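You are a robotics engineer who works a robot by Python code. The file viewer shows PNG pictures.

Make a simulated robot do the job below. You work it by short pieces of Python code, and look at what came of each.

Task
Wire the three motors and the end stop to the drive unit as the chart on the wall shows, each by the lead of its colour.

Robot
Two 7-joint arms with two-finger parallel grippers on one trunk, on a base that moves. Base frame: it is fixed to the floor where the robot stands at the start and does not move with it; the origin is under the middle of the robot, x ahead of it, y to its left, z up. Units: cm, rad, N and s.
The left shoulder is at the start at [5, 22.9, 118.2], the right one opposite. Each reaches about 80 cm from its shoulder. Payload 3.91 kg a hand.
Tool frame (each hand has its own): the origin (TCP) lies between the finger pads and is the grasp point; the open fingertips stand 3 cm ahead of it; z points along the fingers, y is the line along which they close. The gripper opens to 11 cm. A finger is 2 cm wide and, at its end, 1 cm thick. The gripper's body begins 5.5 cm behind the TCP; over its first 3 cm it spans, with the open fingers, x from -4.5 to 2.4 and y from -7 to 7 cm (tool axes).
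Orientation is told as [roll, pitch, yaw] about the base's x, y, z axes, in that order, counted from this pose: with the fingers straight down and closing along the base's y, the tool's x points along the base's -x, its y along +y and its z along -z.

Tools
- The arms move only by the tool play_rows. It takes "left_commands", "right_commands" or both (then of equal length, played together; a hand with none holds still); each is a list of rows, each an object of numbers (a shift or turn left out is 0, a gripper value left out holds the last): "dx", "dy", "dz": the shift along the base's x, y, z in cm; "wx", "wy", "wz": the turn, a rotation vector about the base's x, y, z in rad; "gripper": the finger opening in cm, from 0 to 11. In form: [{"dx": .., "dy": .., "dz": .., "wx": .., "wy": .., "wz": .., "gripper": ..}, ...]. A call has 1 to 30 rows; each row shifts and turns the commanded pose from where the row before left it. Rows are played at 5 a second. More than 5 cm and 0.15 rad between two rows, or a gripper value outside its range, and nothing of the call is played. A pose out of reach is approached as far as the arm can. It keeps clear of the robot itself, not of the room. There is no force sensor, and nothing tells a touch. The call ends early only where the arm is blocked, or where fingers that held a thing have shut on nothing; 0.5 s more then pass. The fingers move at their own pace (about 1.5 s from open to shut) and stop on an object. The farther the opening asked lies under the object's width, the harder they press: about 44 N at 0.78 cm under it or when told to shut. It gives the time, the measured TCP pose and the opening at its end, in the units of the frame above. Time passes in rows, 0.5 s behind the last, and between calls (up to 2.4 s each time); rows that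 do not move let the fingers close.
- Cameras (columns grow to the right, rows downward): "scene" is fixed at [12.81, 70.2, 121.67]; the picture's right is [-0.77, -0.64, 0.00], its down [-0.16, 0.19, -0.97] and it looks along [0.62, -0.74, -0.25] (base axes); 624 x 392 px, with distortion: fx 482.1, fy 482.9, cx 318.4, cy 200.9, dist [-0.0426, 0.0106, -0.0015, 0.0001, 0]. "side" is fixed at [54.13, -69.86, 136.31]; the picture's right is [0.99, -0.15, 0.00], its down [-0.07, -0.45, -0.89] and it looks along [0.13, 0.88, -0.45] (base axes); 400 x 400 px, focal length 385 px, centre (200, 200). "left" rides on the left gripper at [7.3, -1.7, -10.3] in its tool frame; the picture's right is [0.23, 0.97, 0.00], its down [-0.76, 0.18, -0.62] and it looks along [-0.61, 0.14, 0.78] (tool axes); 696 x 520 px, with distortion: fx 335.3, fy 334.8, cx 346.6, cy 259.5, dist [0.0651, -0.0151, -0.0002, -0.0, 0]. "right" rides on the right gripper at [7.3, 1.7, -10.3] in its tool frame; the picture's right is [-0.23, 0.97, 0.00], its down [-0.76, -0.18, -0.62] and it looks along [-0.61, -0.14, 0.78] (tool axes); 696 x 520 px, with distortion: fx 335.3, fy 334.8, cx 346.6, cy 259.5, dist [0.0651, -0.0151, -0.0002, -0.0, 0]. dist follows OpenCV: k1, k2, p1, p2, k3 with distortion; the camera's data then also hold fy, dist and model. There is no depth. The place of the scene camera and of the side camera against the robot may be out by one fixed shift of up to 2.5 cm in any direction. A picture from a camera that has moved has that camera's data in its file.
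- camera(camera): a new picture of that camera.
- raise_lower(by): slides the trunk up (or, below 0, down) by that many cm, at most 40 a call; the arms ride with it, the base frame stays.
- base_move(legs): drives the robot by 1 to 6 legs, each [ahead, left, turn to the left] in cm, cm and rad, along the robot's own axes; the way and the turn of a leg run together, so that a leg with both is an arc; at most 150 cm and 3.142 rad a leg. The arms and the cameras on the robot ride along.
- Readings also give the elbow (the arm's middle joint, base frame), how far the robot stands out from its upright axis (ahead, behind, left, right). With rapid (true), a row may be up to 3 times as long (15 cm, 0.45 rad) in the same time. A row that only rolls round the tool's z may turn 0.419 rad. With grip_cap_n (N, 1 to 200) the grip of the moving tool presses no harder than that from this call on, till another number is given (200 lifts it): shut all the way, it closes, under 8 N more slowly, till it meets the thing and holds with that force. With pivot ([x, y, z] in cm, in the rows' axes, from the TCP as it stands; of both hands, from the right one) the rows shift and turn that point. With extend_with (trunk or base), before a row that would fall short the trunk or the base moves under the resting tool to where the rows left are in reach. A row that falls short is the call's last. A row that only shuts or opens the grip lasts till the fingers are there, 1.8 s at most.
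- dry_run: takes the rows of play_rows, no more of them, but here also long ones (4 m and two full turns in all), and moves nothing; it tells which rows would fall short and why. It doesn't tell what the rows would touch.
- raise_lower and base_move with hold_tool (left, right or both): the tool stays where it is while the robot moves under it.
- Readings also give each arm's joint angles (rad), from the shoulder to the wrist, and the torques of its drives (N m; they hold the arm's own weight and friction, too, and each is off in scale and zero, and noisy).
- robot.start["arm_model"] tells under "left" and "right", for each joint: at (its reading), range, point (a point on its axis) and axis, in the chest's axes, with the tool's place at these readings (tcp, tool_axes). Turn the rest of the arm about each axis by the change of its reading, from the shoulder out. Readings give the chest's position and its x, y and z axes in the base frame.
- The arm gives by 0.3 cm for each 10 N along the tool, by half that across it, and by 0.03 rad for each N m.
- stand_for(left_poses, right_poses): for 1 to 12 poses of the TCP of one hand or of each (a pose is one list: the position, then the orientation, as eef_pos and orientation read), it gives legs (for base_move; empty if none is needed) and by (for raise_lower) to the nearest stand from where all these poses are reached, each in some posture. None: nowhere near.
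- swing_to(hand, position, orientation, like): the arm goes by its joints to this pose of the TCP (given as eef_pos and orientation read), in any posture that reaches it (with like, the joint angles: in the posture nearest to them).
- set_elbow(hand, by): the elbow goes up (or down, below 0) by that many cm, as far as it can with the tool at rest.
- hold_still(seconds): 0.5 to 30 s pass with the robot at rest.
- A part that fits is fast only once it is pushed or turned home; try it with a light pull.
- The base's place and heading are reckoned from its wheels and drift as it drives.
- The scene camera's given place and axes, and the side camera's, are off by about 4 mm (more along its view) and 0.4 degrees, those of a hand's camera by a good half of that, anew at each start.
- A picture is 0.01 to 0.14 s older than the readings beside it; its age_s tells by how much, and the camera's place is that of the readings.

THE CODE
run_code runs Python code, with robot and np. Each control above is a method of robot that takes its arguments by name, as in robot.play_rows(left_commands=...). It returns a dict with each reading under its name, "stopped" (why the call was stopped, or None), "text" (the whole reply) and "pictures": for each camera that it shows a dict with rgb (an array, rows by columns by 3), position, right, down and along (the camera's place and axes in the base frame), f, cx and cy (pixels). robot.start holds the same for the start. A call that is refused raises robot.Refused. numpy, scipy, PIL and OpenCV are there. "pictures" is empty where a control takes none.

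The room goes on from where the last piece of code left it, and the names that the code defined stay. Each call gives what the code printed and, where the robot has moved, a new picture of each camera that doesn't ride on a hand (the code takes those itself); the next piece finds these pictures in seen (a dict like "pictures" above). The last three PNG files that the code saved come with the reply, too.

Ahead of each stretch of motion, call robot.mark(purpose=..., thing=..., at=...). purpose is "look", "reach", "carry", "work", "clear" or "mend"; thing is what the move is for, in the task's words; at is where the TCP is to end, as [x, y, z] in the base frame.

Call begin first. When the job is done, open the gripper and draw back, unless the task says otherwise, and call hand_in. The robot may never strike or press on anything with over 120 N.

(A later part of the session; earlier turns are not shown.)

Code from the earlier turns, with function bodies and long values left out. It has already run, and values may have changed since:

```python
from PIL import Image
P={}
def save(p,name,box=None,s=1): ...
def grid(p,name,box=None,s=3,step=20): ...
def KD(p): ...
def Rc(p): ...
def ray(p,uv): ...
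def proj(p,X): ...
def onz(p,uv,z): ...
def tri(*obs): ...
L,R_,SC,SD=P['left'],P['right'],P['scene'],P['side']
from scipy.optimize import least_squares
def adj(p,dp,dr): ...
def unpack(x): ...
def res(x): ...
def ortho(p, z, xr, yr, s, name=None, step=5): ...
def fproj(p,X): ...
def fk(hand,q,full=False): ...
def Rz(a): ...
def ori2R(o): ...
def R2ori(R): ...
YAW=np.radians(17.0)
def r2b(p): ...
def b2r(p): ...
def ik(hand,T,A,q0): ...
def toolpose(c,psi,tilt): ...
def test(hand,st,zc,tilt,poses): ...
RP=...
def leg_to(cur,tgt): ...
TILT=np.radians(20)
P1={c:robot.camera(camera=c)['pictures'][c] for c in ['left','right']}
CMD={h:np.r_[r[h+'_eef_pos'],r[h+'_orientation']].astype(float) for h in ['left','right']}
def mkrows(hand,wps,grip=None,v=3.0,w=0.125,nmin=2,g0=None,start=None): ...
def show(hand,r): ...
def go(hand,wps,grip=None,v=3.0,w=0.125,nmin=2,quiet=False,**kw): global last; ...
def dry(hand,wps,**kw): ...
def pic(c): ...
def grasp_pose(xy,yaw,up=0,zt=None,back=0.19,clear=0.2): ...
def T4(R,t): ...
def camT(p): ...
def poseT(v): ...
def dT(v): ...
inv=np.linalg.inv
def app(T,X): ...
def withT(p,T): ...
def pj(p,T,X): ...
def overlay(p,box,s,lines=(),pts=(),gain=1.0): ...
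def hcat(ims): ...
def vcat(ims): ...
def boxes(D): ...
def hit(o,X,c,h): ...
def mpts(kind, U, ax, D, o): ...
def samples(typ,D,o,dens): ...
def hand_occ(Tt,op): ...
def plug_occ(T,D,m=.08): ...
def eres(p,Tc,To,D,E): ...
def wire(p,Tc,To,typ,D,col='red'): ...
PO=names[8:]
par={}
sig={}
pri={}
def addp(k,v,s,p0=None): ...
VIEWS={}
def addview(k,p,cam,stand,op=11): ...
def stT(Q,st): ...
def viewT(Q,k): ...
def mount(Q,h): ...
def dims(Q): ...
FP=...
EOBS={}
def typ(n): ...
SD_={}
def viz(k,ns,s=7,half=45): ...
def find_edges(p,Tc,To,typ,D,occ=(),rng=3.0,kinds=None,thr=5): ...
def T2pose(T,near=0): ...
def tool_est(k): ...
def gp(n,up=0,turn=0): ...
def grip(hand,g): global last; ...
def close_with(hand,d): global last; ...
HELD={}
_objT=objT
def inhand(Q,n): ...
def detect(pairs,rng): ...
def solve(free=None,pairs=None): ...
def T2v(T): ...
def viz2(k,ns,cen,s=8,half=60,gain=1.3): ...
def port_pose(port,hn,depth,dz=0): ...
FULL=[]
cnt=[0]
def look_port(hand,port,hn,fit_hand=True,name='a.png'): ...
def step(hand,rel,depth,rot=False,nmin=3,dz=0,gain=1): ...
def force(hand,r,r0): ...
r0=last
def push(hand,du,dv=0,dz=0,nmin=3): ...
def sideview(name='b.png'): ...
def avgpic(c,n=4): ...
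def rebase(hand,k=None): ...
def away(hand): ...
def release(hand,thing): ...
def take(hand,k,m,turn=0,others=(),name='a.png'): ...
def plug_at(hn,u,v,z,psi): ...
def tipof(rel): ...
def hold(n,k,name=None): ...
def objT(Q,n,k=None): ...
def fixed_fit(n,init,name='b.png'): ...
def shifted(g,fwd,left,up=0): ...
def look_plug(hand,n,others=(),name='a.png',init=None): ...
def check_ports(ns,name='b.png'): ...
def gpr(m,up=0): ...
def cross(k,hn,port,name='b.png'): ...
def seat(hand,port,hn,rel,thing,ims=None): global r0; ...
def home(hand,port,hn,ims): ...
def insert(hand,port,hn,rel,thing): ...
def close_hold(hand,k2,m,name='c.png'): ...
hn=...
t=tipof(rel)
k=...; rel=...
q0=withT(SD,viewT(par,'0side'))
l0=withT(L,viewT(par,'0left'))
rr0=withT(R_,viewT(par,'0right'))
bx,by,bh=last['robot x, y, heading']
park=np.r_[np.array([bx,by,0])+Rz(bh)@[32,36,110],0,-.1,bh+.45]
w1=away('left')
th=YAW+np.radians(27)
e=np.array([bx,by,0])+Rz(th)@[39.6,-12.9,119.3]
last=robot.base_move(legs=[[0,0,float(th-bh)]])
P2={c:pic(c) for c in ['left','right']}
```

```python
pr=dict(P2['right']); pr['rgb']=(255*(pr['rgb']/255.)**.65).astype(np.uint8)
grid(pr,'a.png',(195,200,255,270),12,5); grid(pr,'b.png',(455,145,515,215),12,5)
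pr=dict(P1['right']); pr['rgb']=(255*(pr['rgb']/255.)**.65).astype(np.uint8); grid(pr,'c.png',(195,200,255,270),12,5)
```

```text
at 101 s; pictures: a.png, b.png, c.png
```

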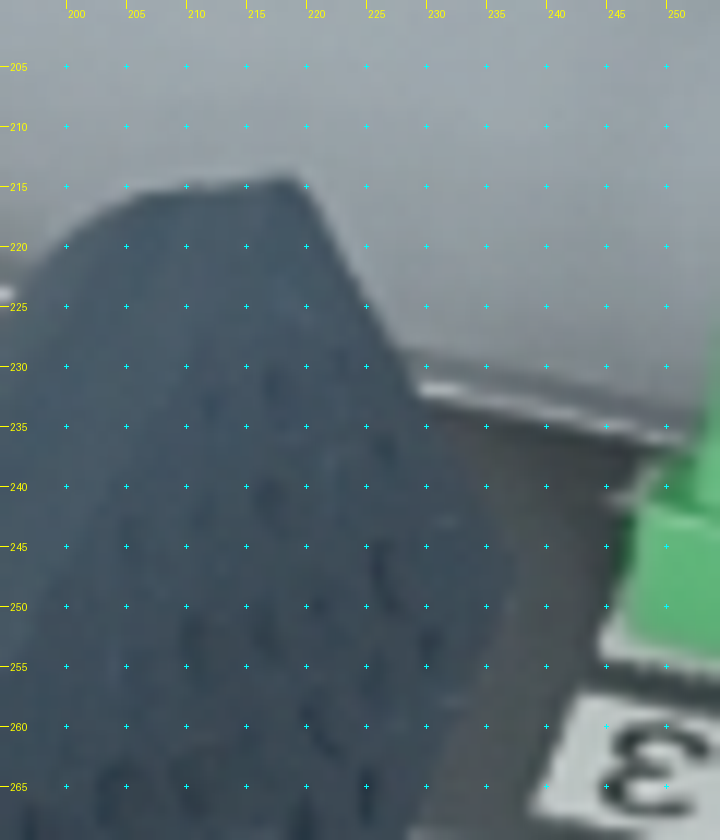

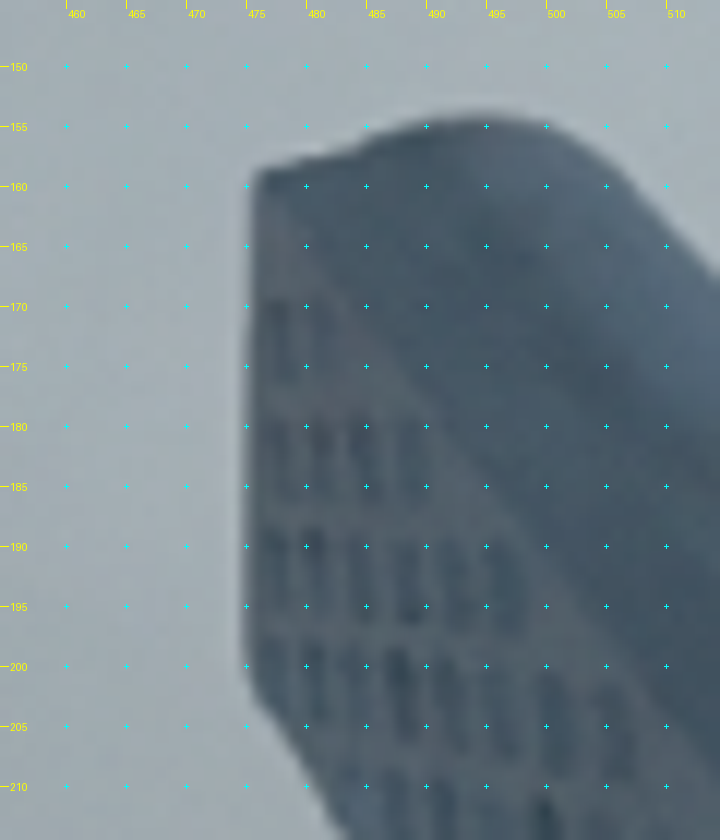

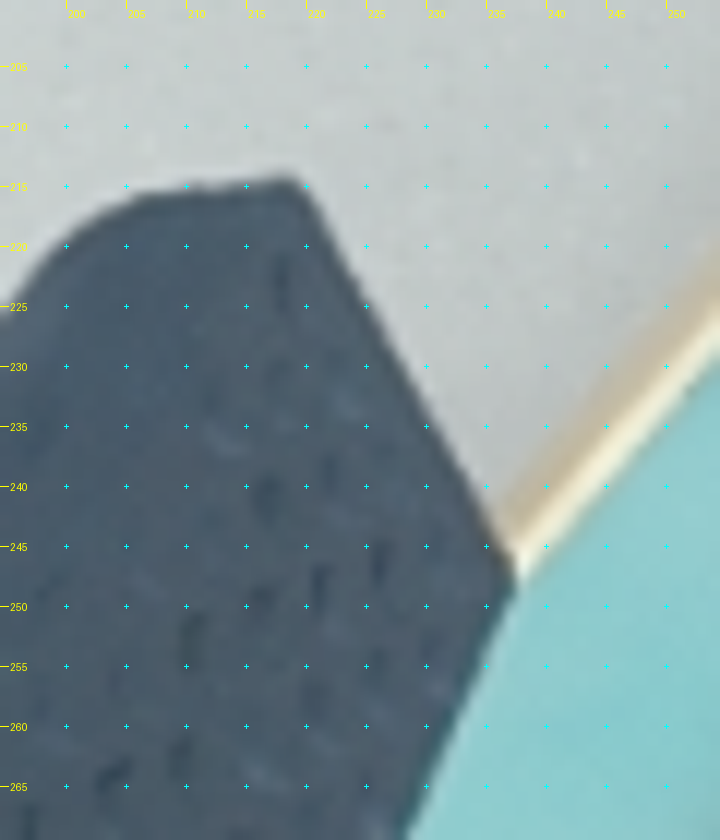

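```python
FP+= [('right',10.99,-1,0,(219.4,214.0)),('right',10.99,-1,1,(237.8,247.8)),('right',10.99,1,0,(475.6,158.7)),('right',10.99,1,1,(474.6,201.6))]
_objT2=objT
addp('lab',[2.4,8.0,1.8],.5); addp('lab2',[2.55,2.5,2.3],.5)
LAB=['L_'+n for n in PO]
def labp(Q,n): return Q['lab2' if n[2]=='P' else 'lab']
def objT(Q,n,k=None):
    if n in LAB: return _objT(Q,n[2:])@T4(np.eye(3),[0,0,labp(Q,n)[0]])
    return _objT2(Q,n,k)
def typ(n): return 'port' if (n in PO or n in LAB) else 'plug'
def dimsn(Q,D,n): return dict(D,fw=labp(Q,n)[1],fh=labp(Q,n)[2]) if n in LAB else D
def detect(pairs,rng):
    D=dims(par)
    for k,n in pairs:
        V=VIEWS[k]; Tc=viewT(par,k); occ=list(V.get('occ',[]))
        if V['cam'] in CMD: occ+=hand_occ(Tc@inv(mount(par,V['cam'])),V['op'])
        if 'held' in V and n!=V['held']: occ+=plug_occ(objT(par,V['held'],k),D,.12)
        for q in V.get('full',[]): occ+=plug_occ(objT(par,q),D,.15)[::2]
        To=objT(par,n,k); ppc=V['p']['f']/np.linalg.norm(To[:3,3]-Tc[:3,3])
        E=find_edges(V['p'],Tc,To,typ(n),dimsn(par,D,n),occ,min(rng,max(1.5,ppc*(.2 if n in LAB else .4))),kinds=None if (ppc>12 and n not in LAB) else [0,1,2])
        if E is not None: EOBS[k,n]=E
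        else: EOBS.pop((k,n),None)
def solve(free=None,pairs=None):
    free=list(par) if free is None else free; pairs=list(EOBS) if pairs is None else [x for x in pairs if x in EOBS]
    idx=np.cumsum([0]+[len(par[k]) for k in free]); cache={}
    def f(x):
        Q=dict(par); Q.update({k:x[idx[i]:idx[i+1]] for i,k in enumerate(free)}); D=dims(Q)
        r=[(Q[k]-pri[k])/sig[k] for k in free]; VT={};OT={}; dk=np.r_[Q['dim'],Q['lab'],Q['lab2']].tobytes()
        for k,n in pairs:
            if k not in VT: VT[k]=viewT(Q,k)
            if n not in OT or n in HELD: OT[n]=objT(Q,n,k)
            key=(k,n,VT[k].tobytes(),OT[n].tobytes(),dk)
            if key not in cache:
                e=eres(VIEWS[k]['p'],VT[k],OT[n],dimsn(Q,D,n),EOBS[k,n])/(.8 if n in LAB else .55); cache[key]=e/(1+(e/1.5)**2)**.25
            r.append(cache[key])
        fn=Q['fin']; M={h:mount(Q,h) for h in CMD}
        for h,op,sg,i,uv in FP: r.append((pj(P[h],M[h],[fn[i],sg*(op/2+fn[3]),fn[2]])[0]-uv)/.4)
        return np.concatenate(r)
    s=least_squares(f,np.concatenate([par[k] for k in free]),x_scale=np.concatenate([sig[k] for k in free]),max_nfev=8)
    sd=np.sqrt(np.diag(inv(s.jac.T@s.jac)))
    for i,k in enumerate(free): par[k]=s.x[idx[i]:idx[i+1]]; SD_[k]=sd[idx[i]:idx[i+1]]
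    return 2*s.cost/len(s.fun)
def onface(k,uv,port):
    o,d=ray(withT(VIEWS[k]['p'],inv(objT(par,port))@viewT(par,k)),uv); return o-d*o[0]/d[0]
A_=np.array([onface('v1',(x/1.8-.5,y/1.8-.5),'STOP') for x,y in [(917,566),(1146,604),(1180,672),(928,644)]])
B_=np.array([onface('v1',(x/1.8-.5,y/1.8-.5),'P3') for x,y in [(372,467),(458,481)]]); print(A_,B_)
addp('lab',[A_[:,2].mean(),2*abs(A_[:,1]).mean(),A_[2:,2].mean()-A_[:2,2].mean()],.3)
top=onface('0scene',(222,231.3),'P1')[2]; print(top)
addp('lab2',[(top+B_[:,2].mean())/2,2*abs(B_[:,1]).mean(),top-B_[:,2].mean()],.3)
kv=['v1','v2','v10','v11','v18','v19','v32','v33','v43','v44','hB2','v15']
pp=[(k,n) for k in kv+['0scene','0side','0left'] for n in LAB+PO]
for rng in [3,2]: detect(pp,rng); print(solve(['lab','lab2','pv']+['n_'+k for k in kv],pp))
print(par['lab'],par['lab2'],par['pv'])
for k,hh,pt in [('v6','HB2','P2'),('v14',None,'P3'),('v21',None,'SHOULDER'),('v22',None,'SHOULDER'),('v37',None,'P1'),('v49',None,'ELBOW'),('v50',None,'ELBOW')]:
    pp=[(k,n) for n in LAB+PO]
    for rng in [3,2]: detect(pp,rng); solve(['n_'+k],pp)
    print(pt,T2v(inv(objT(par,pt))@objT(par,VIEWS[k]['held'],k))[:3])
STAND='st2'; addp('st2',np.zeros(3),[1,1,.02]); addview('2right',P2['right'],'right',STAND); VIEWS['2right']['full']=list(FULL)
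mO2=fixed_fit('O2',par['O2']+[-.1,0,0])
p=P2['right'];Tc=viewT(par,'2right')
overlay(p,(0,0,500,330),2.8,sum([wire(p,Tc,objT(par,n),typ(n),dimsn(par,dims(par),n),'cyan') for n in LAB+PO+[mO2]],[])).save('a.png')
```

```text
[[ 0.    -4.025  1.763]
 [-0.     3.709  1.642]
 [ 0.     3.938  3.675]
 [ 0.    -4.165  4.12 ]] [[ 0.    -1.158  1.685]
 [ 0.     1.059  1.656]]
4.042656437629013
0.1719629038094202
0.16867474615375982
[2.697 8.048 2.034] [2.815 2.232 2.266] [ 2.305 16.528 27.242]
P2 [ 0.016 -0.022 -0.001]
P3 [ 0.026 -0.004 -0.009]
SHOULDER [-0.026 -0.035  0.016]
SHOULDER [-0.054 -0.025  0.027]
P1 [-0.002  0.019  0.012]
ELBOW [-0.004  0.004  0.011]
ELBOW [ 0.04  -0.007 -0.03 ]
O2_f51 [58.776 -8.162 -1.661] [0.031 0.063 0.032] rig [-24.589 -13.545   0.   ] -112.16317546532791
at 101 s; pictures: b.png, a.png
```

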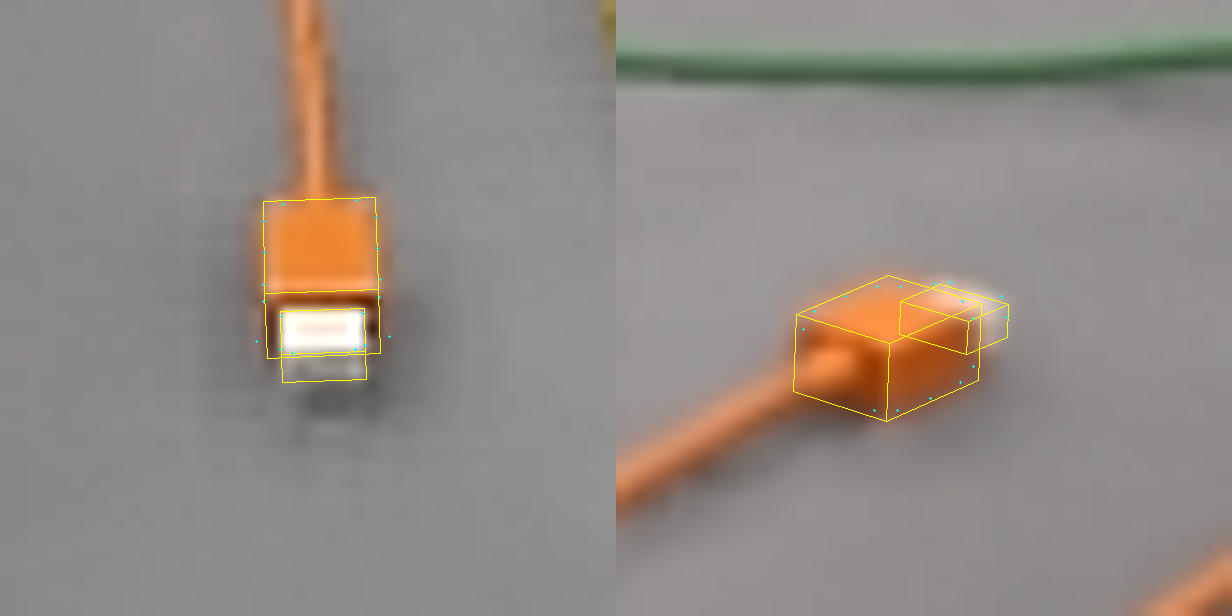

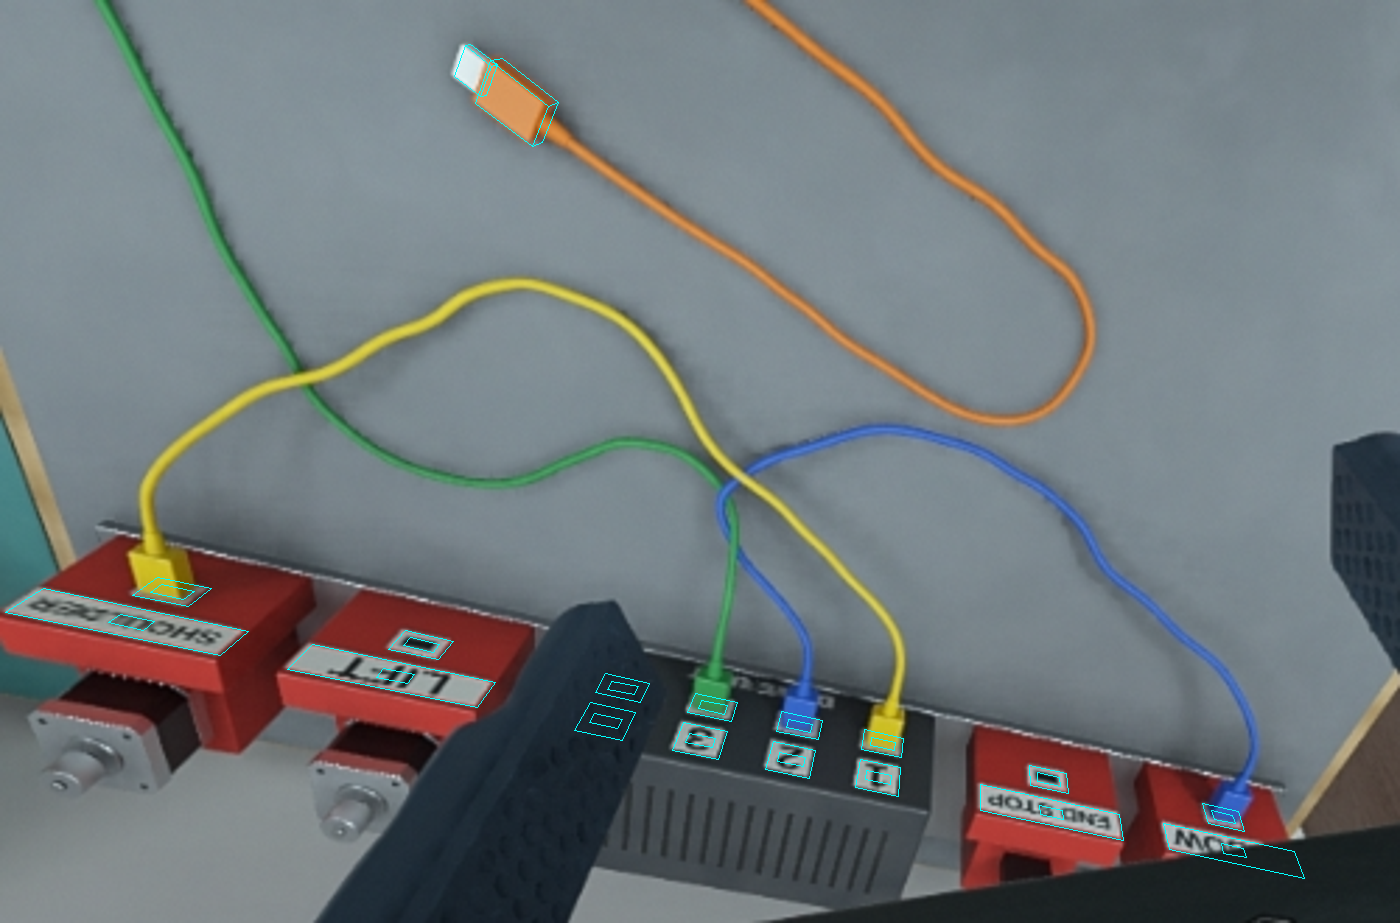

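```python
pp=[('2right',n) for n in LAB+PO+[mO2]]; RV=['0right','1right','2right']
for rng in [3,2]:
    detect(pp,rng); print(solve(['st2','he_right',mO2]+['n_'+k for k in RV],[x for x in EOBS if x[0] in RV or x[1]==mO2]))
print(par['st2'],par['he_right'],SD_['he_right'],par['n_2right'],tool_est('2right')-CMD['right'])
CMD['right']=T2pose(stT(par,'st2')@poseT(CMD['right']),CMD['right'][5]); CMD['right'][:3]=(CMD['right'][:3]+tool_est('2right')[:3])/2
def look_port(hand,port,hn,fit_hand=True,name='a.png'):
    cnt[0]+=1; k='v%d'%cnt[0]; p=pic(hand); addview(k,p,hand,STAND,last[hand+'_opening']); VIEWS[k]['held']=hn; VIEWS[k]['full']=list(FULL)
    pp=[(k,n) for n in PO+LAB]; ph=[(k,hn)]
    for rng in [6,4,3,2]:
        detect(pp+ph,rng); solve(['n_'+k],pp)
        if fit_hand: solve([hn],ph)
    rel=inv(objT(par,port))@objT(par,hn,k); tip=app(rel,[par['dim'][3],0,0])[0]
    print(k,'plug in port frame',T2v(rel),'tip',tip,'\n  in hand',par[hn],'cam noise',par['n_'+k],'sd',SD_['n_'+k][:3])
    viz2(k,[port,hn],port).save(name)
    return k,rel
g=gp(mO2,3.0); dry('right',[g])
robot.mark(purpose='reach',thing='orange lead',at=[float(x) for x in gp(mO2)[:3]])
go('right',[g],w=.135,grip=3.4)
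k,m=look_plug('right',mO2,['O1','G2'])
```

```text
0.1815695771264345
0.17732585927692485
[ 0.171  0.15  -0.   ] [ 0.099 -0.023  0.012  0.001 -0.003 -0.   ] [0.025 0.026 0.021 0.002 0.001 0.001] [ 0.    -0.066  0.085  0.002  0.002  0.001] [-0.005  0.101  0.011  0.003  0.003 -0.001]
21 rows
every row is in reach
t 105.0 stopped None pose [58.82  -5.9   91.63   0.002 -0.351 -1.66 ] meas-cmd [-0.135 -0.035  0.209  0.002 -0.002 -0.002] open 3.34
  q [1.669, 1.009, -1.988, 2.072, -1.559, 1.578, 0.372] tau [8.76, -0.21, 6.0, 1.32, 0.03, 0.24, 0.06] elbow [65.73, -27.26, 119.01] chest [15.39, -10.21, 118.11]
v52 O2_v52 [58.782 -8.175 -1.642] moved [0.031 0.008 0.016] rms 0.3240099659120911 tool-cmd [-0.053  0.001  0.09   0.003  0.001 -0.002]
at 105 s; pictures: scene, side, a.png
```

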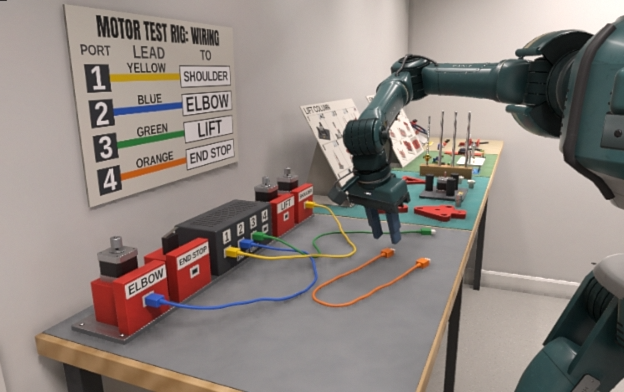

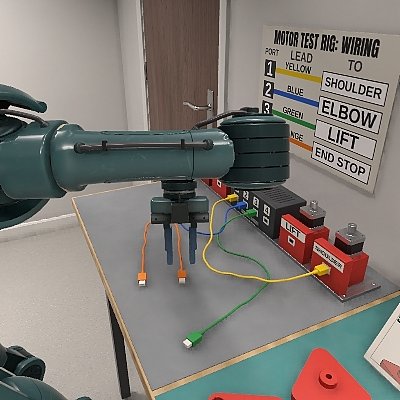

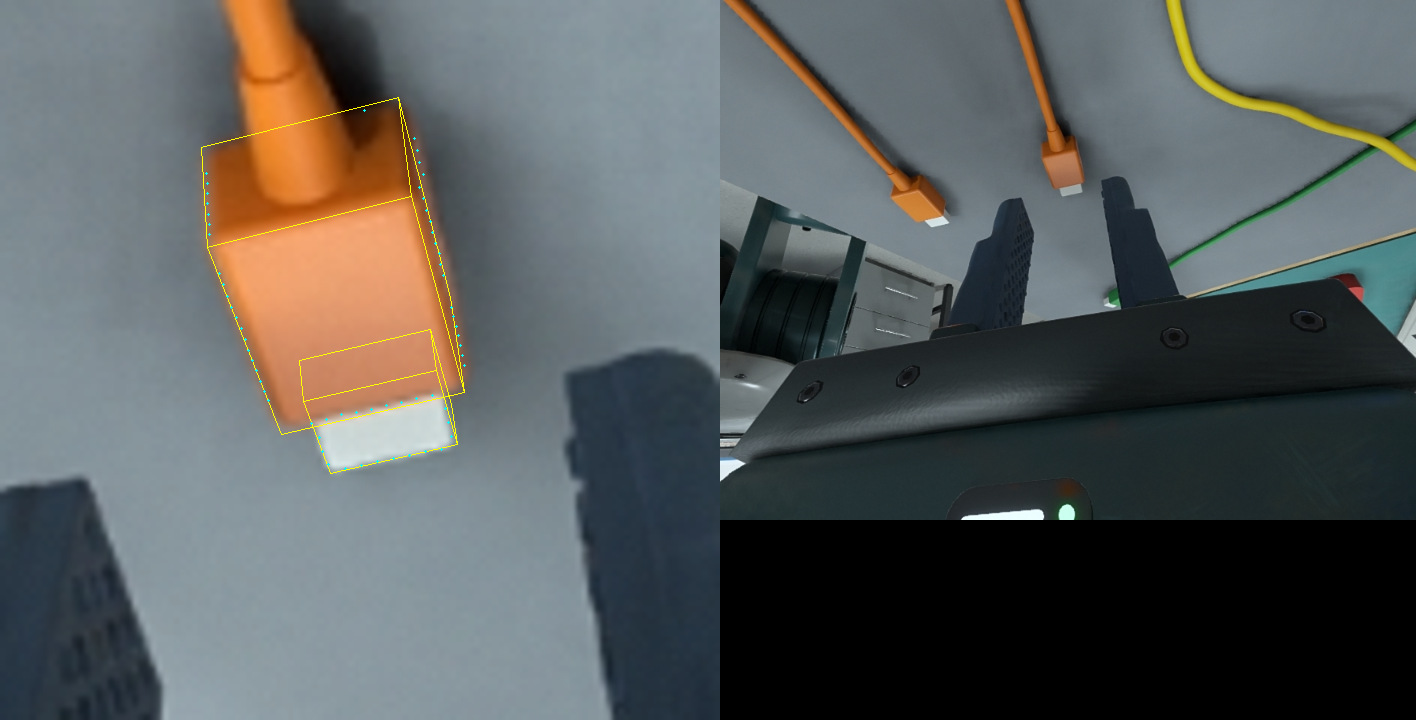

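```python
EOBS.pop((k,'G2'),None)
hn=take('right',k,m,0,['O1'],'c.png')
wps=[plug_at(hn,*a) for a in [(-23.6,-13.2,88.3,-106),(-16.5,-8,91.3,-84),(-10.5,2,91.8,-55),(-7.5,11,91.3,-25),(-4.8,15.8,90,-5)]]+[port_pose('STOP',hn,-2.0)]
dry('right',wps+[port_pose('STOP',hn,1.5)])
robot.mark(purpose='carry',thing='orange lead to the end stop',at=[float(x) for x in port_pose('STOP',hn,0)[:3]])
go('right',wps,v=2.2,w=.11)
k,rel=look_port('right','STOP',hn); sideview(); cross(k,hn,'STOP','c.png')
```

```text
t 106.0 stopped None pose [58.84  -5.99  88.7    0.001 -0.348 -1.651] meas-cmd [-0.108 -0.135  0.279  0.001  0.001 -0.009] open 3.34
  q [1.6, 0.984, -2.012, 2.039, -1.621, 1.52, 0.367] tau [8.7, -0.63, 6.26, 1.87, 0.11, 0.16, -0.01] elbow [66.13, -26.56, 117.75] chest [15.39, -10.2, 118.11]
tool-goal (plug axes) [ 0.089 -0.065  0.028] [ 0.002 -0.    -0.004]
t 106.8 stopped None pose [58.84  -5.98  88.7    0.001 -0.348 -1.651] meas-cmd [-0.108 -0.125  0.279  0.001  0.001 -0.009] open 1.58
  q [1.6, 0.984, -2.012, 2.039, -1.621, 1.52, 0.368] tau [8.72, -0.68, 6.29, 1.89, 0.17, 0.31, 0.05] elbow [66.13, -26.56, 117.75] chest [15.39, -10.2, 118.11]
in hand from table [-0.09   0.065 -0.036 -0.002  0.     0.003]
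in hand fitted [-0.048 -0.001  0.    -0.    -0.001  0.   ] [0.067 0.019 0.049 0.004 0.004 0.004]
19 rows
every row is in reach
t 111.4 stopped None pose [69.08  26.51  92.2    0.    -0.348  0.292] meas-cmd [-0.139 -0.184 -0.092 -0.     0.    -0.004] open 1.58
  q [1.566, 0.239, -1.871, 1.012, -1.765, 1.223, -1.775] tau [14.71, 0.52, 6.2, -0.2, -0.53, -0.25, 0.1] elbow [60.53, -4.58, 117.4] chest [15.39, -10.2, 118.14]
v55 plug in port frame [-2.129 -0.14  -0.308 -0.001  0.002 -0.   ] tip [-1.168 -0.14  -0.31 ] 
  in hand [-0.052 -0.021 -0.01  -0.     0.    -0.   ] cam noise [ 0.049 -0.149  0.111  0.001  0.001 -0.002] sd [0.018 0.022 0.009]
at 111 s; pictures: scene, side, a.png, b.png, c.png
```

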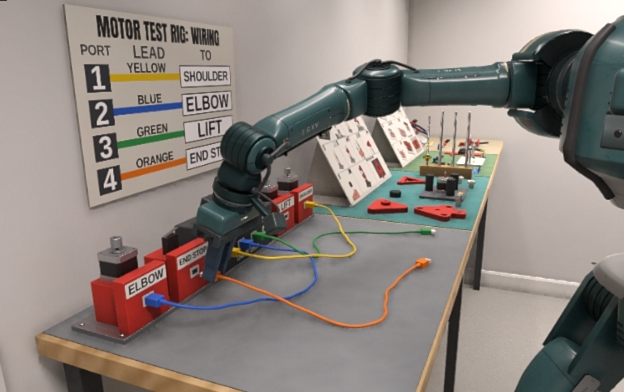

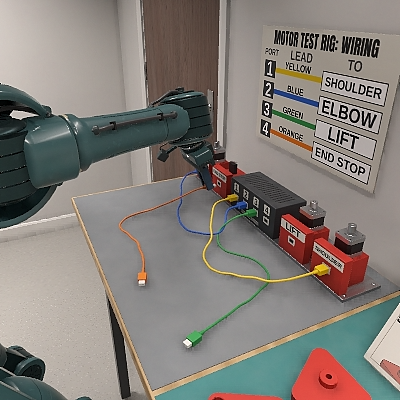

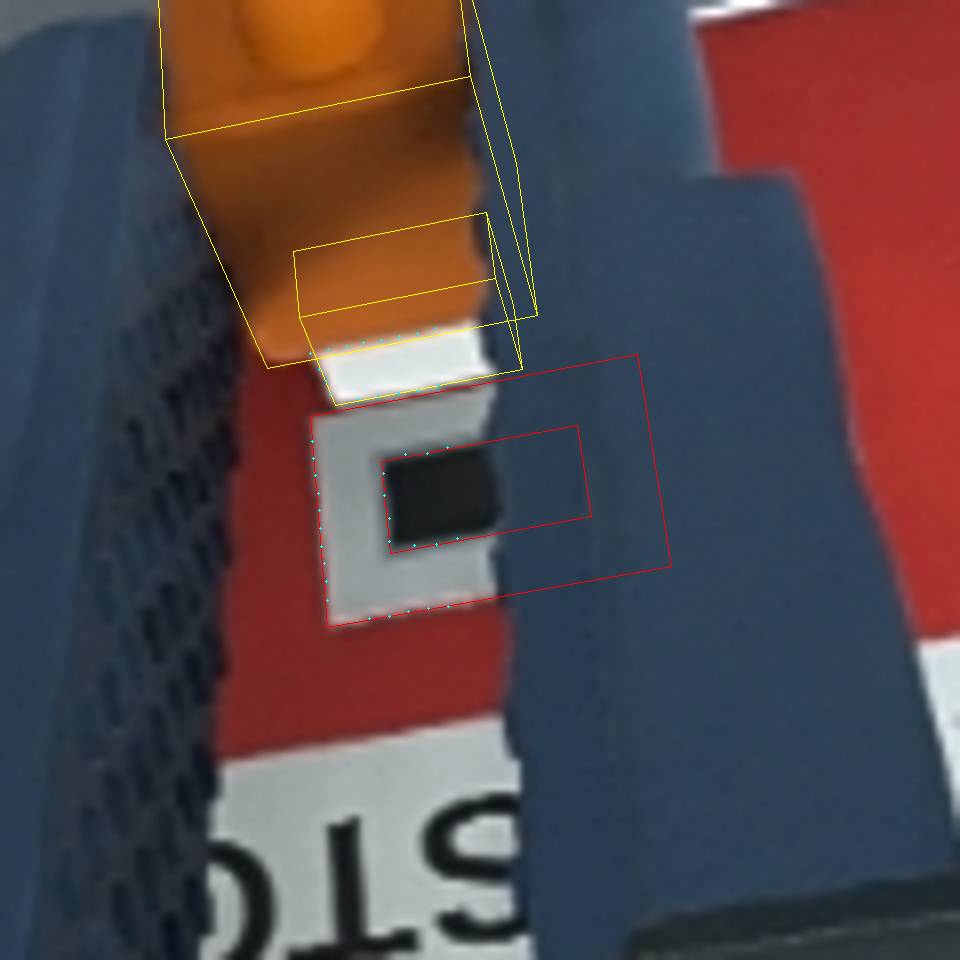

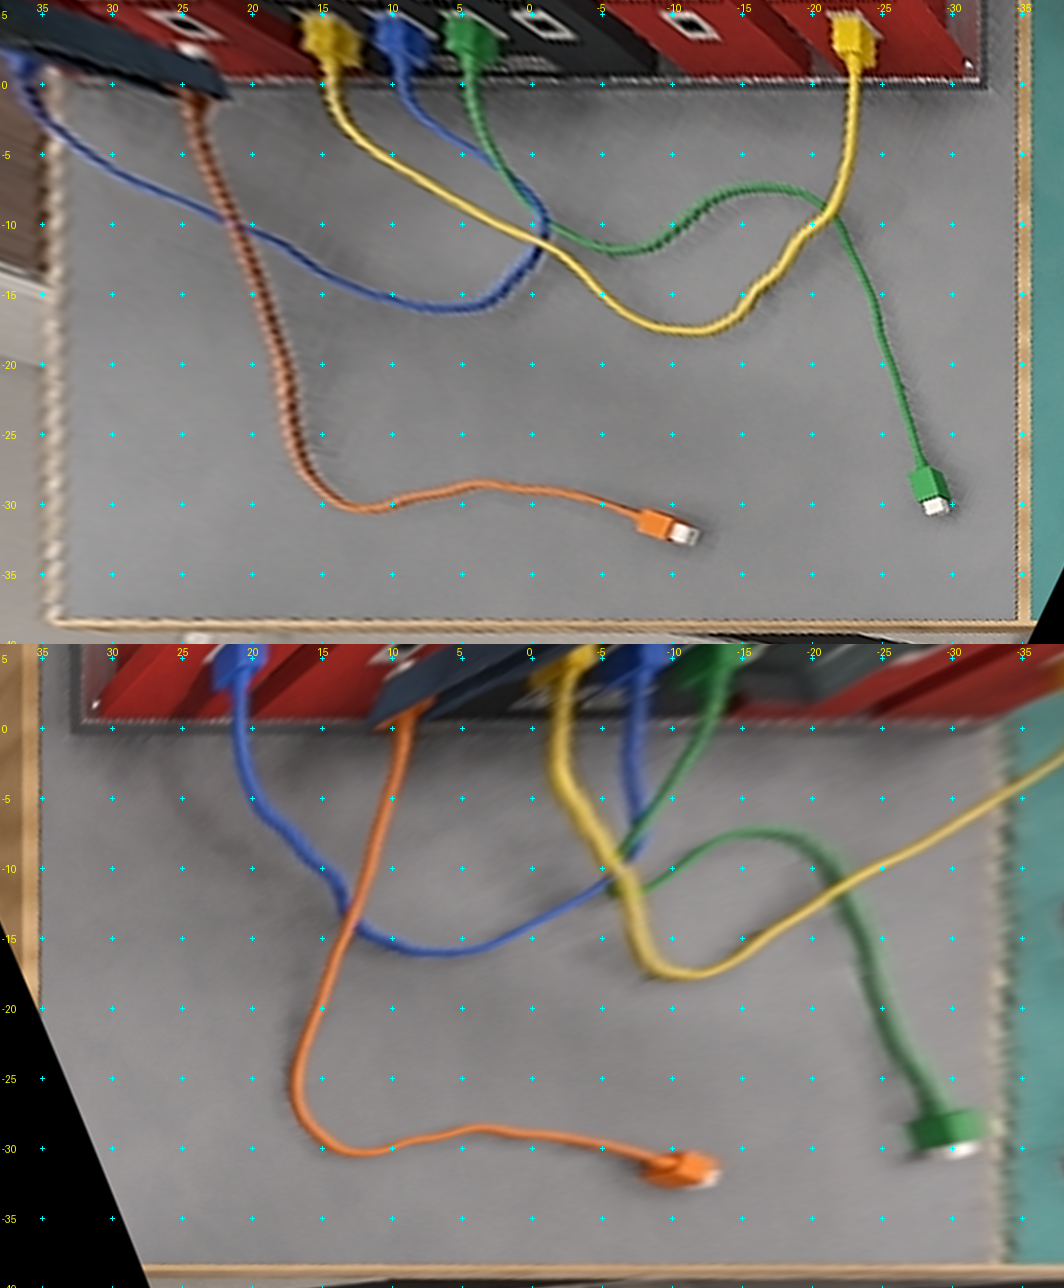

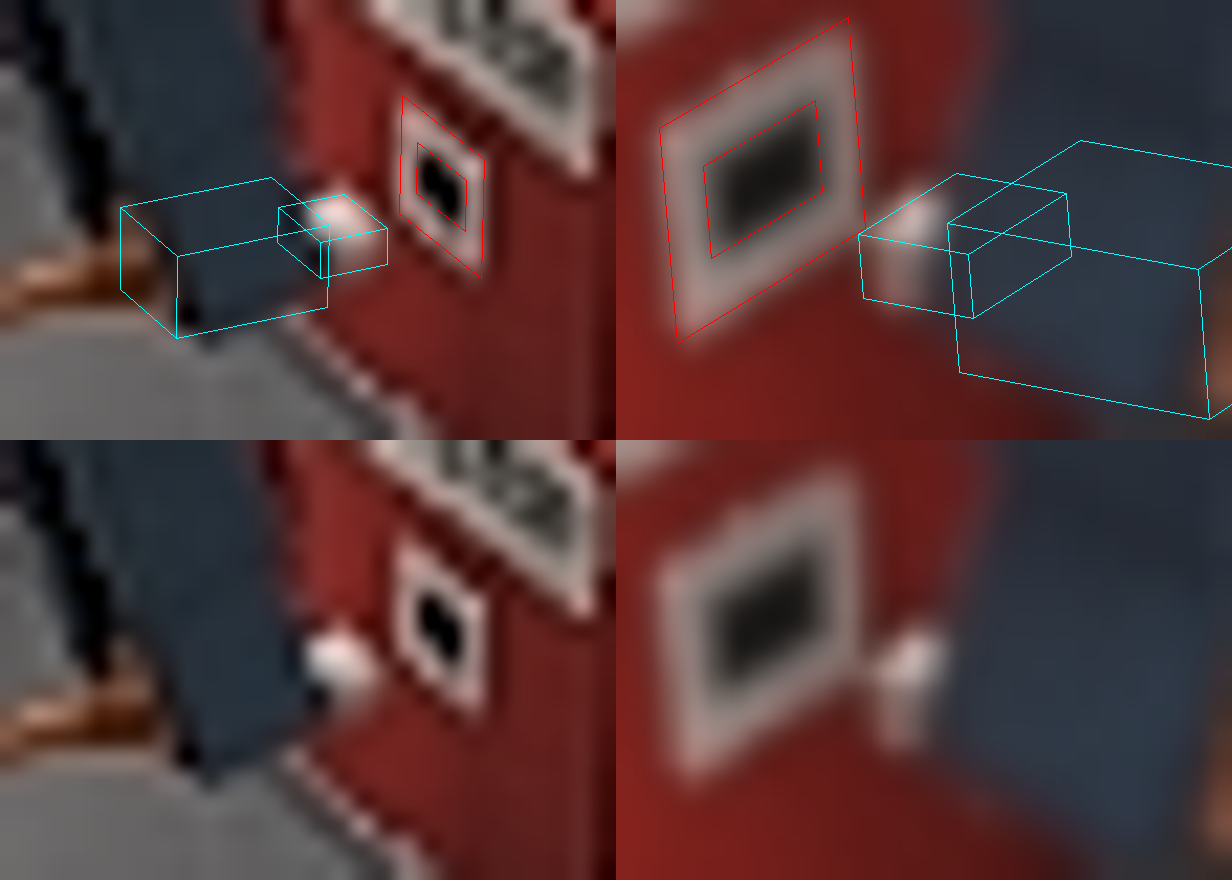

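```python
pri[hn][2]=.025; sig[hn][2]=.015; pri[hn][0]=-.1; solve([hn],[(k,hn)]); rel=inv(objT(par,'STOP'))@objT(par,hn,k)
def insert(hand,port,hn,rel,thing):
    rot=np.abs(T2v(rel)[3:]).max()>.01
    step(hand,rel,-1.2,rot=rot,gain=.85); k,rel=look_port(hand,port,hn); t=tipof(rel)
    if max(abs(t[1]),abs(t[2]))>.11:
        step(hand,rel,min(-1.05,rel[0,3]+.15),nmin=2,gain=.7); k,rel=look_port(hand,port,hn); t=tipof(rel)
        if max(abs(t[1]),abs(t[2]))>.12: raise RuntimeError('not lined up')
    rel2=rel.copy(); rel2[1:3,3]*=.75
    return seat(hand,port,hn,rel2,thing,[viz2(k,[port,hn],port,5,50)])
k,rel=insert('right','STOP',hn,rel,'orange lead into the end stop')
mO1=fixed_fit('O1',par['O1'])
```

```text
t 112.3 stopped None pose [70.22  26.85  92.58  -0.001 -0.348  0.291] meas-cmd [ 0.101 -0.236  0.054 -0.001  0.    -0.005] open 1.58
  q [1.56, 0.22, -1.862, 0.942, -1.749, 1.223, -1.826] tau [14.65, -0.7, 6.06, -0.57, -0.43, -0.15, 0.0] elbow [60.1, -4.02, 117.33] chest [15.39, -10.2, 118.14]
v56 plug in port frame [-1.09  -0.003  0.424  0.006  0.003 -0.006] tip [-0.129 -0.009  0.421] 
  in hand [-0.095 -0.011  0.027 -0.    -0.001  0.   ] cam noise [ 0.035 -0.012 -0.185  0.002  0.002  0.006] sd [0.019 0.022 0.01 ]
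t 113.2 stopped None pose [70.15  27.    92.23   0.    -0.35   0.292] meas-cmd [-0.006 -0.104 -0.001 -0.    -0.002 -0.004] open 1.58
  q [1.557, 0.215, -1.864, 0.937, -1.752, 1.22, -1.824] tau [14.03, -0.76, 5.95, -0.63, -0.38, -0.23, 0.05] elbow [59.91, -3.8, 117.14] chest [15.38, -10.2, 118.14]
v57 plug in port frame [-1.099  0.084 -0.19  -0.001  0.003 -0.003] tip [-0.137  0.081 -0.192] 
  in hand [-0.094 -0.01   0.026 -0.    -0.001  0.   ] cam noise [-0.095 -0.278  0.037  0.002  0.001 -0.001] sd [0.018 0.021 0.008]
Traceback (most recent call last):
  File "code55", line 11, in <module>
    k,rel=insert('right','STOP',hn,rel,'orange lead into the end stop')
          ~~~~~~^^^^^^^^^^^^^^^^^^^^^^^^^^^^^^^^^^^^^^^^^^^^^^^^^^^^^^^
  File "code55", line 8, in insert
    if max(abs(t[1]),abs(t[2]))>.12: raise RuntimeError('not lined up')
                                     ^^^^^^^^^^^^^^^^^^^^^^^^^^^^^^^^^^
RuntimeError: not lined up
at 113 s; pictures: scene, side, a.png
```

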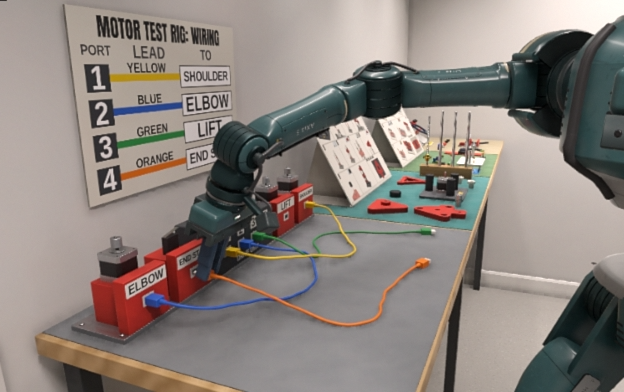

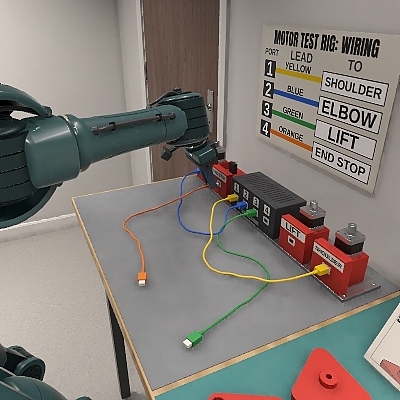

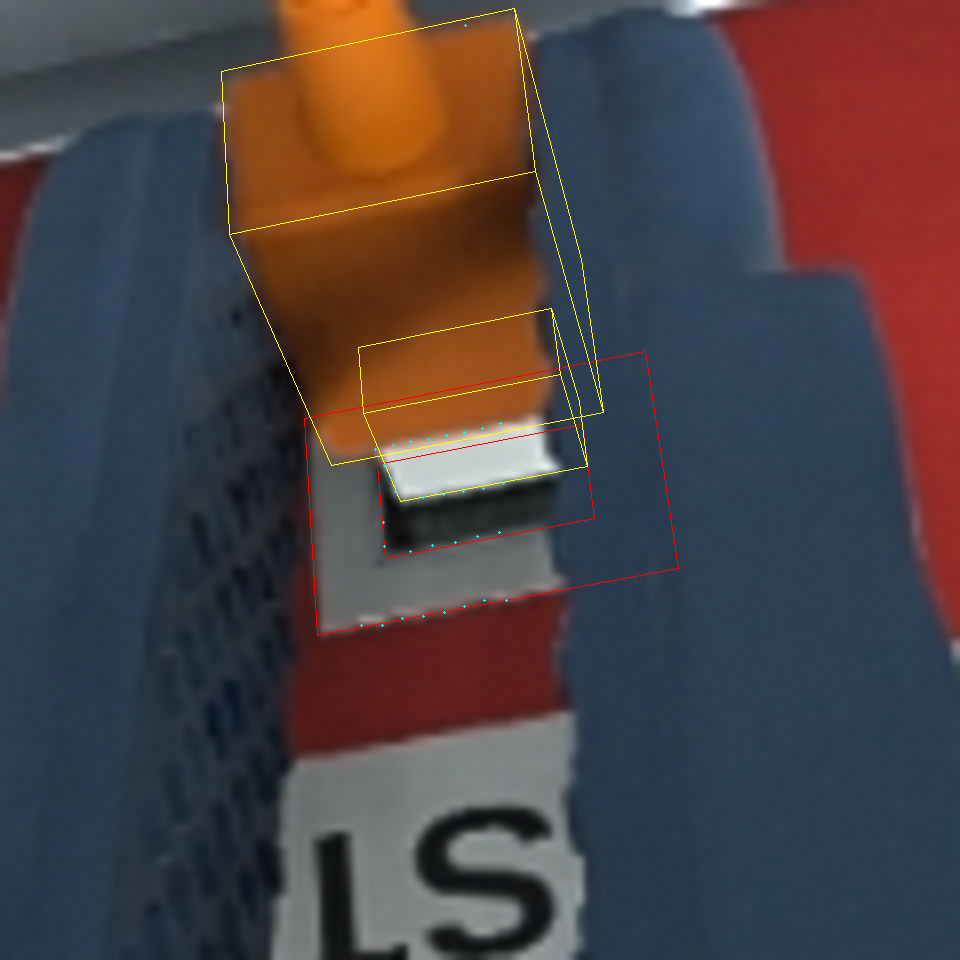

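```python
def fit_view(k,starts):
    pp=[(k,n) for n in PO+LAB]; best=None
    for s0 in starts:
        par['n_'+k]=np.r_[s0,0,0,0].astype(float)
        for rng in [6,4,3,2]: detect(pp,rng); solve(['n_'+k],pp)
        D=dims(par); sc=sum((abs(eres(VIEWS[k]['p'],viewT(par,k),objT(par,n),dimsn(par,D,n),EOBS[k,n]))<.7).sum() for _,n in pp if (k,n) in EOBS)
        if best is None or sc>best[0]: best=(sc,par['n_'+k].copy())
    par['n_'+k]=best[1]; detect(pp,2); solve(['n_'+k],pp); return best[0]
STARTS=[(0,0,0),(0,-.22,0),(0,.2,0)]
def look_port(hand,port,hn,fit_hand=True,name='a.png'):
    cnt[0]+=1; k='v%d'%cnt[0]; p=pic(hand); addview(k,p,hand,STAND,last[hand+'_opening']); VIEWS[k]['held']=hn; VIEWS[k]['full']=list(FULL)
    sig['n_'+k][:3]=.15; ph=[(k,hn)]; sc=fit_view(k,STARTS)
    for rng in [4,2]:
        detect(ph,rng)
        if fit_hand: solve([hn],ph)
    rel=inv(objT(par,port))@objT(par,hn,k)
    print(k,'plug in port frame',T2v(rel),'tip',tipof(rel),'\n  in hand',par[hn],'cam noise',par['n_'+k],'inliers',sc)
    viz2(k,[port,hn],port).save(name)
    return k,rel
for kk in ['v55','v56','v57']:
    sig['n_'+kk][:3]=.15; sc=fit_view(kk,STARTS); rel=inv(objT(par,'STOP'))@objT(par,hn,kk); print(kk,sc,tipof(rel),par['n_'+kk])
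k='v57'; hcat([viz2(kk,['STOP',hn],'STOP',6,50) for kk in ['v56','v57']]).save('a.png'); cross(k,hn,'STOP','c.png')
```

```text
v55 225 [-1.206 -0.127 -0.276] [ 0.053 -0.168  0.114  0.     0.001 -0.002]
v56 246 [-0.147 -0.031 -0.003] [ 0.01  -0.411  0.024  0.     0.001 -0.001]
v57 239 [-0.135  0.08  -0.193] [-0.105 -0.311  0.037  0.     0.001 -0.001]
at 113 s; pictures: a.png, c.png
```

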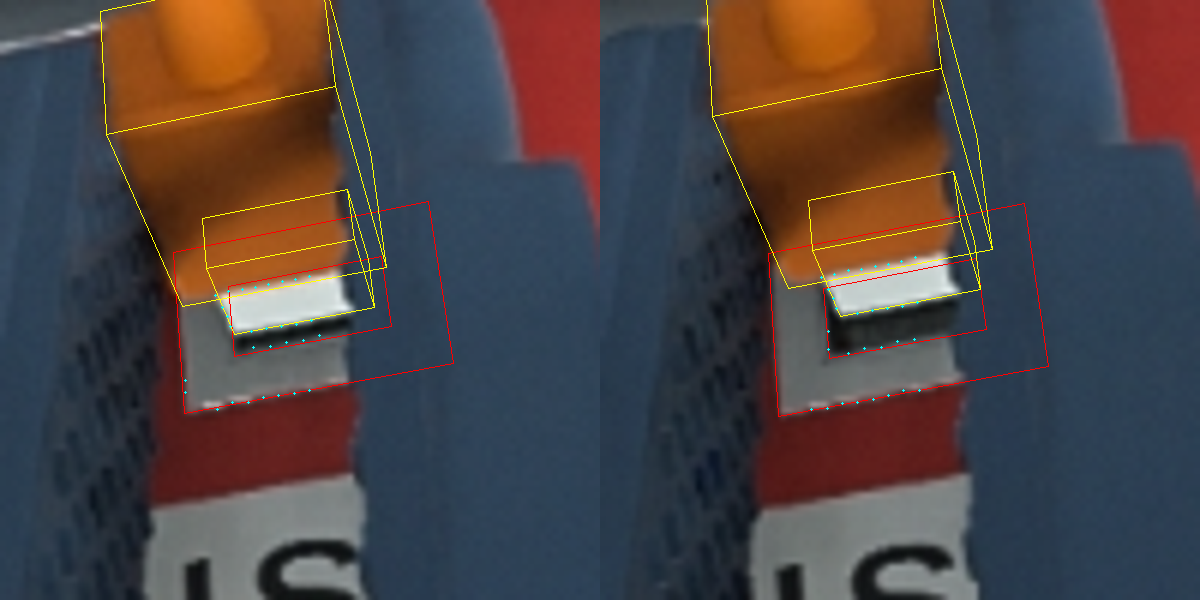

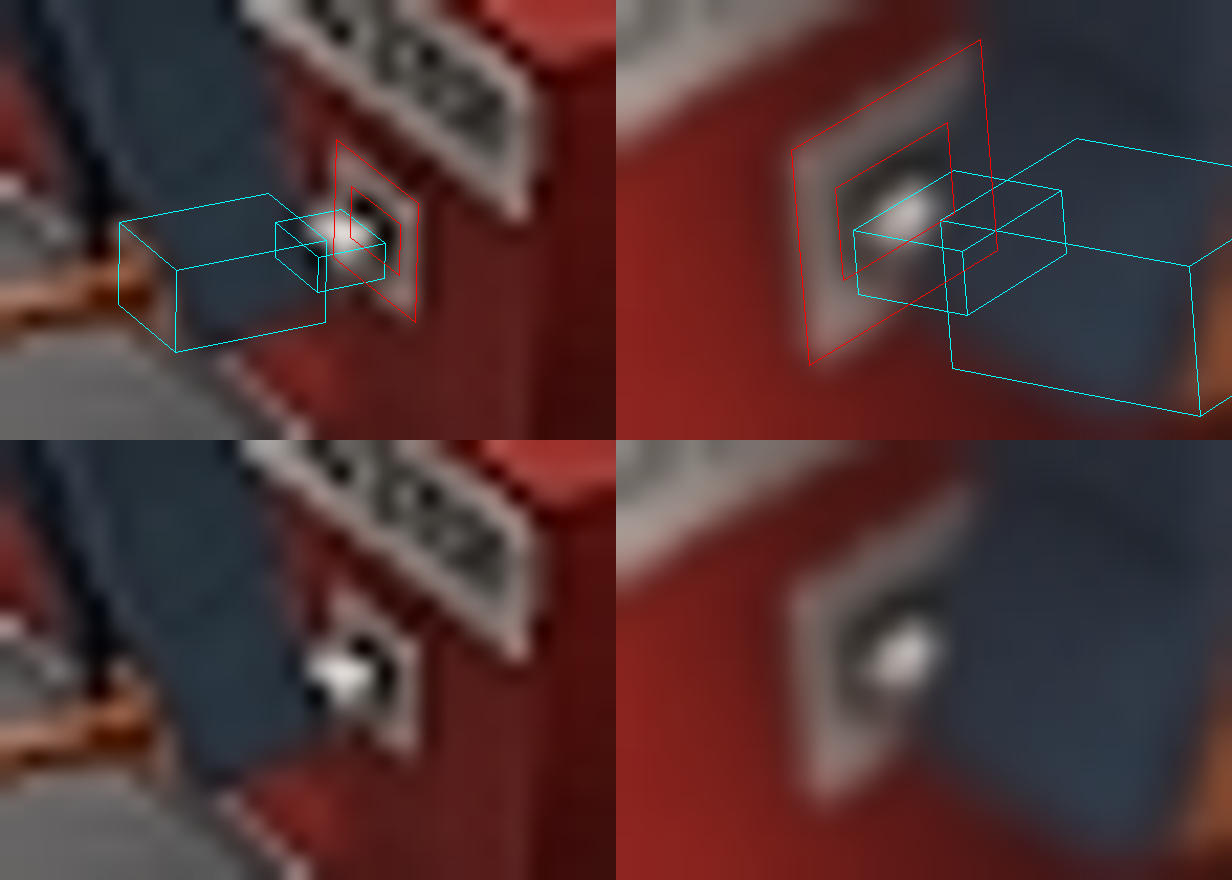

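```python
STARTS=[(0,0,0),(0,-.3,0),(0,.22,0)]
robot.mark(purpose='mend',thing='orange lead to the end stop',at=[float(x) for x in port_pose('STOP',hn,-1.1)[:3]])
push('right',0.02,-.04,.25,nmin=2)
k,rel=look_port('right','STOP',hn); t=tipof(rel)
if max(abs(t[1]),abs(t[2]))<.1:
    rel2=rel.copy(); rel2[1:3,3]*=.75
    k,rel=seat('right','STOP',hn,rel2,'orange lead into the end stop',[viz2(k,['STOP',hn],'STOP',5,50)])
mO1=fixed_fit('O1',par['O1'])
```

```text
t 114.0 stopped None pose [70.17  27.03  92.58   0.    -0.35   0.292] meas-cmd [-0.017 -0.042  0.099 -0.    -0.002 -0.004] open 1.58
  q [1.562, 0.218, -1.862, 0.942, -1.751, 1.223, -1.826] tau [14.67, 0.59, 5.94, 0.09, -0.4, -0.08, 0.07] elbow [59.96, -3.96, 117.25] chest [15.39, -10.2, 118.14]
v58 plug in port frame [-1.072  0.055  0.031 -0.001  0.002 -0.002] tip [-0.111  0.052  0.03 ] 
  in hand [-0.095 -0.007  0.026 -0.    -0.001  0.   ] cam noise [ 0.05  -0.343 -0.019  0.     0.001 -0.003] inliers 242
t 114.8 stopped None pose [70.53  26.96  92.53  -0.001 -0.344  0.29 ] meas-cmd [-0.309 -0.279  0.067 -0.001  0.004 -0.006] open 1.58
  q [1.555, 0.209, -1.857, 0.908, -1.738, 1.223, -1.854] tau [15.96, 0.85, 5.91, -2.11, -1.34, -0.78, -0.06] elbow [59.85, -3.48, 117.13] chest [15.37, -10.21, 118.14]
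force [ 6.007  2.316 -0.643]
v59 plug in port frame [-0.715  0.012  0.015 -0.002  0.009 -0.003] tip [0.247 0.009 0.007] 
  in hand [-0.095 -0.007  0.026 -0.    -0.001  0.   ] cam noise [ 0.055 -0.22  -0.028  0.     0.001 -0.002] inliers 252
t 115.9 stopped None pose [71.26  27.3   92.5   -0.006 -0.33   0.295] meas-cmd [-0.822 -0.318  0.037 -0.006  0.018 -0.001] open 1.58
  q [1.541, 0.183, -1.845, 0.826, -1.717, 1.225, -1.918] tau [18.07, 4.73, 5.38, -5.8, -3.61, -3.04, -0.06] elbow [59.68, -3.14, 116.53] chest [15.14, -10.31, 118.01]
force [22.424  7.48  -4.726]
v60 plug in port frame [-0.012  0.044  0.013 -0.005  0.02  -0.001] tip [ 0.95   0.042 -0.007] 
  in hand [-0.095 -0.007  0.026 -0.    -0.001  0.   ] cam noise [ 0.039 -0.239  0.028  0.001  0.002 -0.001] inliers 297
t 116.9 stopped None pose [71.19  27.18  92.49   0.005 -0.358  0.29 ] meas-cmd [ 0.238 -0.093  0.027  0.005 -0.01  -0.006] open 1.58
  q [1.553, 0.209, -1.857, 0.897, -1.751, 1.21, -1.859] tau [13.64, -1.73, 5.66, 1.46, 0.71, 0.64, 0.1] elbow [59.78, -3.66, 117.16] chest [15.29, -10.22, 118.19]
pull force [-6.454 -1.463  0.67 ]
v61 plug in port frame [-0.013  0.04   0.008  0.003 -0.005 -0.001] tip [0.948 0.039 0.013] 
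  in hand [-0.095 -0.007  0.026 -0.    -0.001  0.   ] cam noise [ 0.03  -0.273  0.     0.001  0.001 -0.002] inliers 295
DEPTH pressed -0.012 pulled -0.013
O1_f62 [50.845 -7.67  -1.624] [0.032 0.063 0.027] rig [-32.029 -10.756   0.   ] -110.0564260524632
at 117 s; pictures: scene, side, a.png, b.png
```

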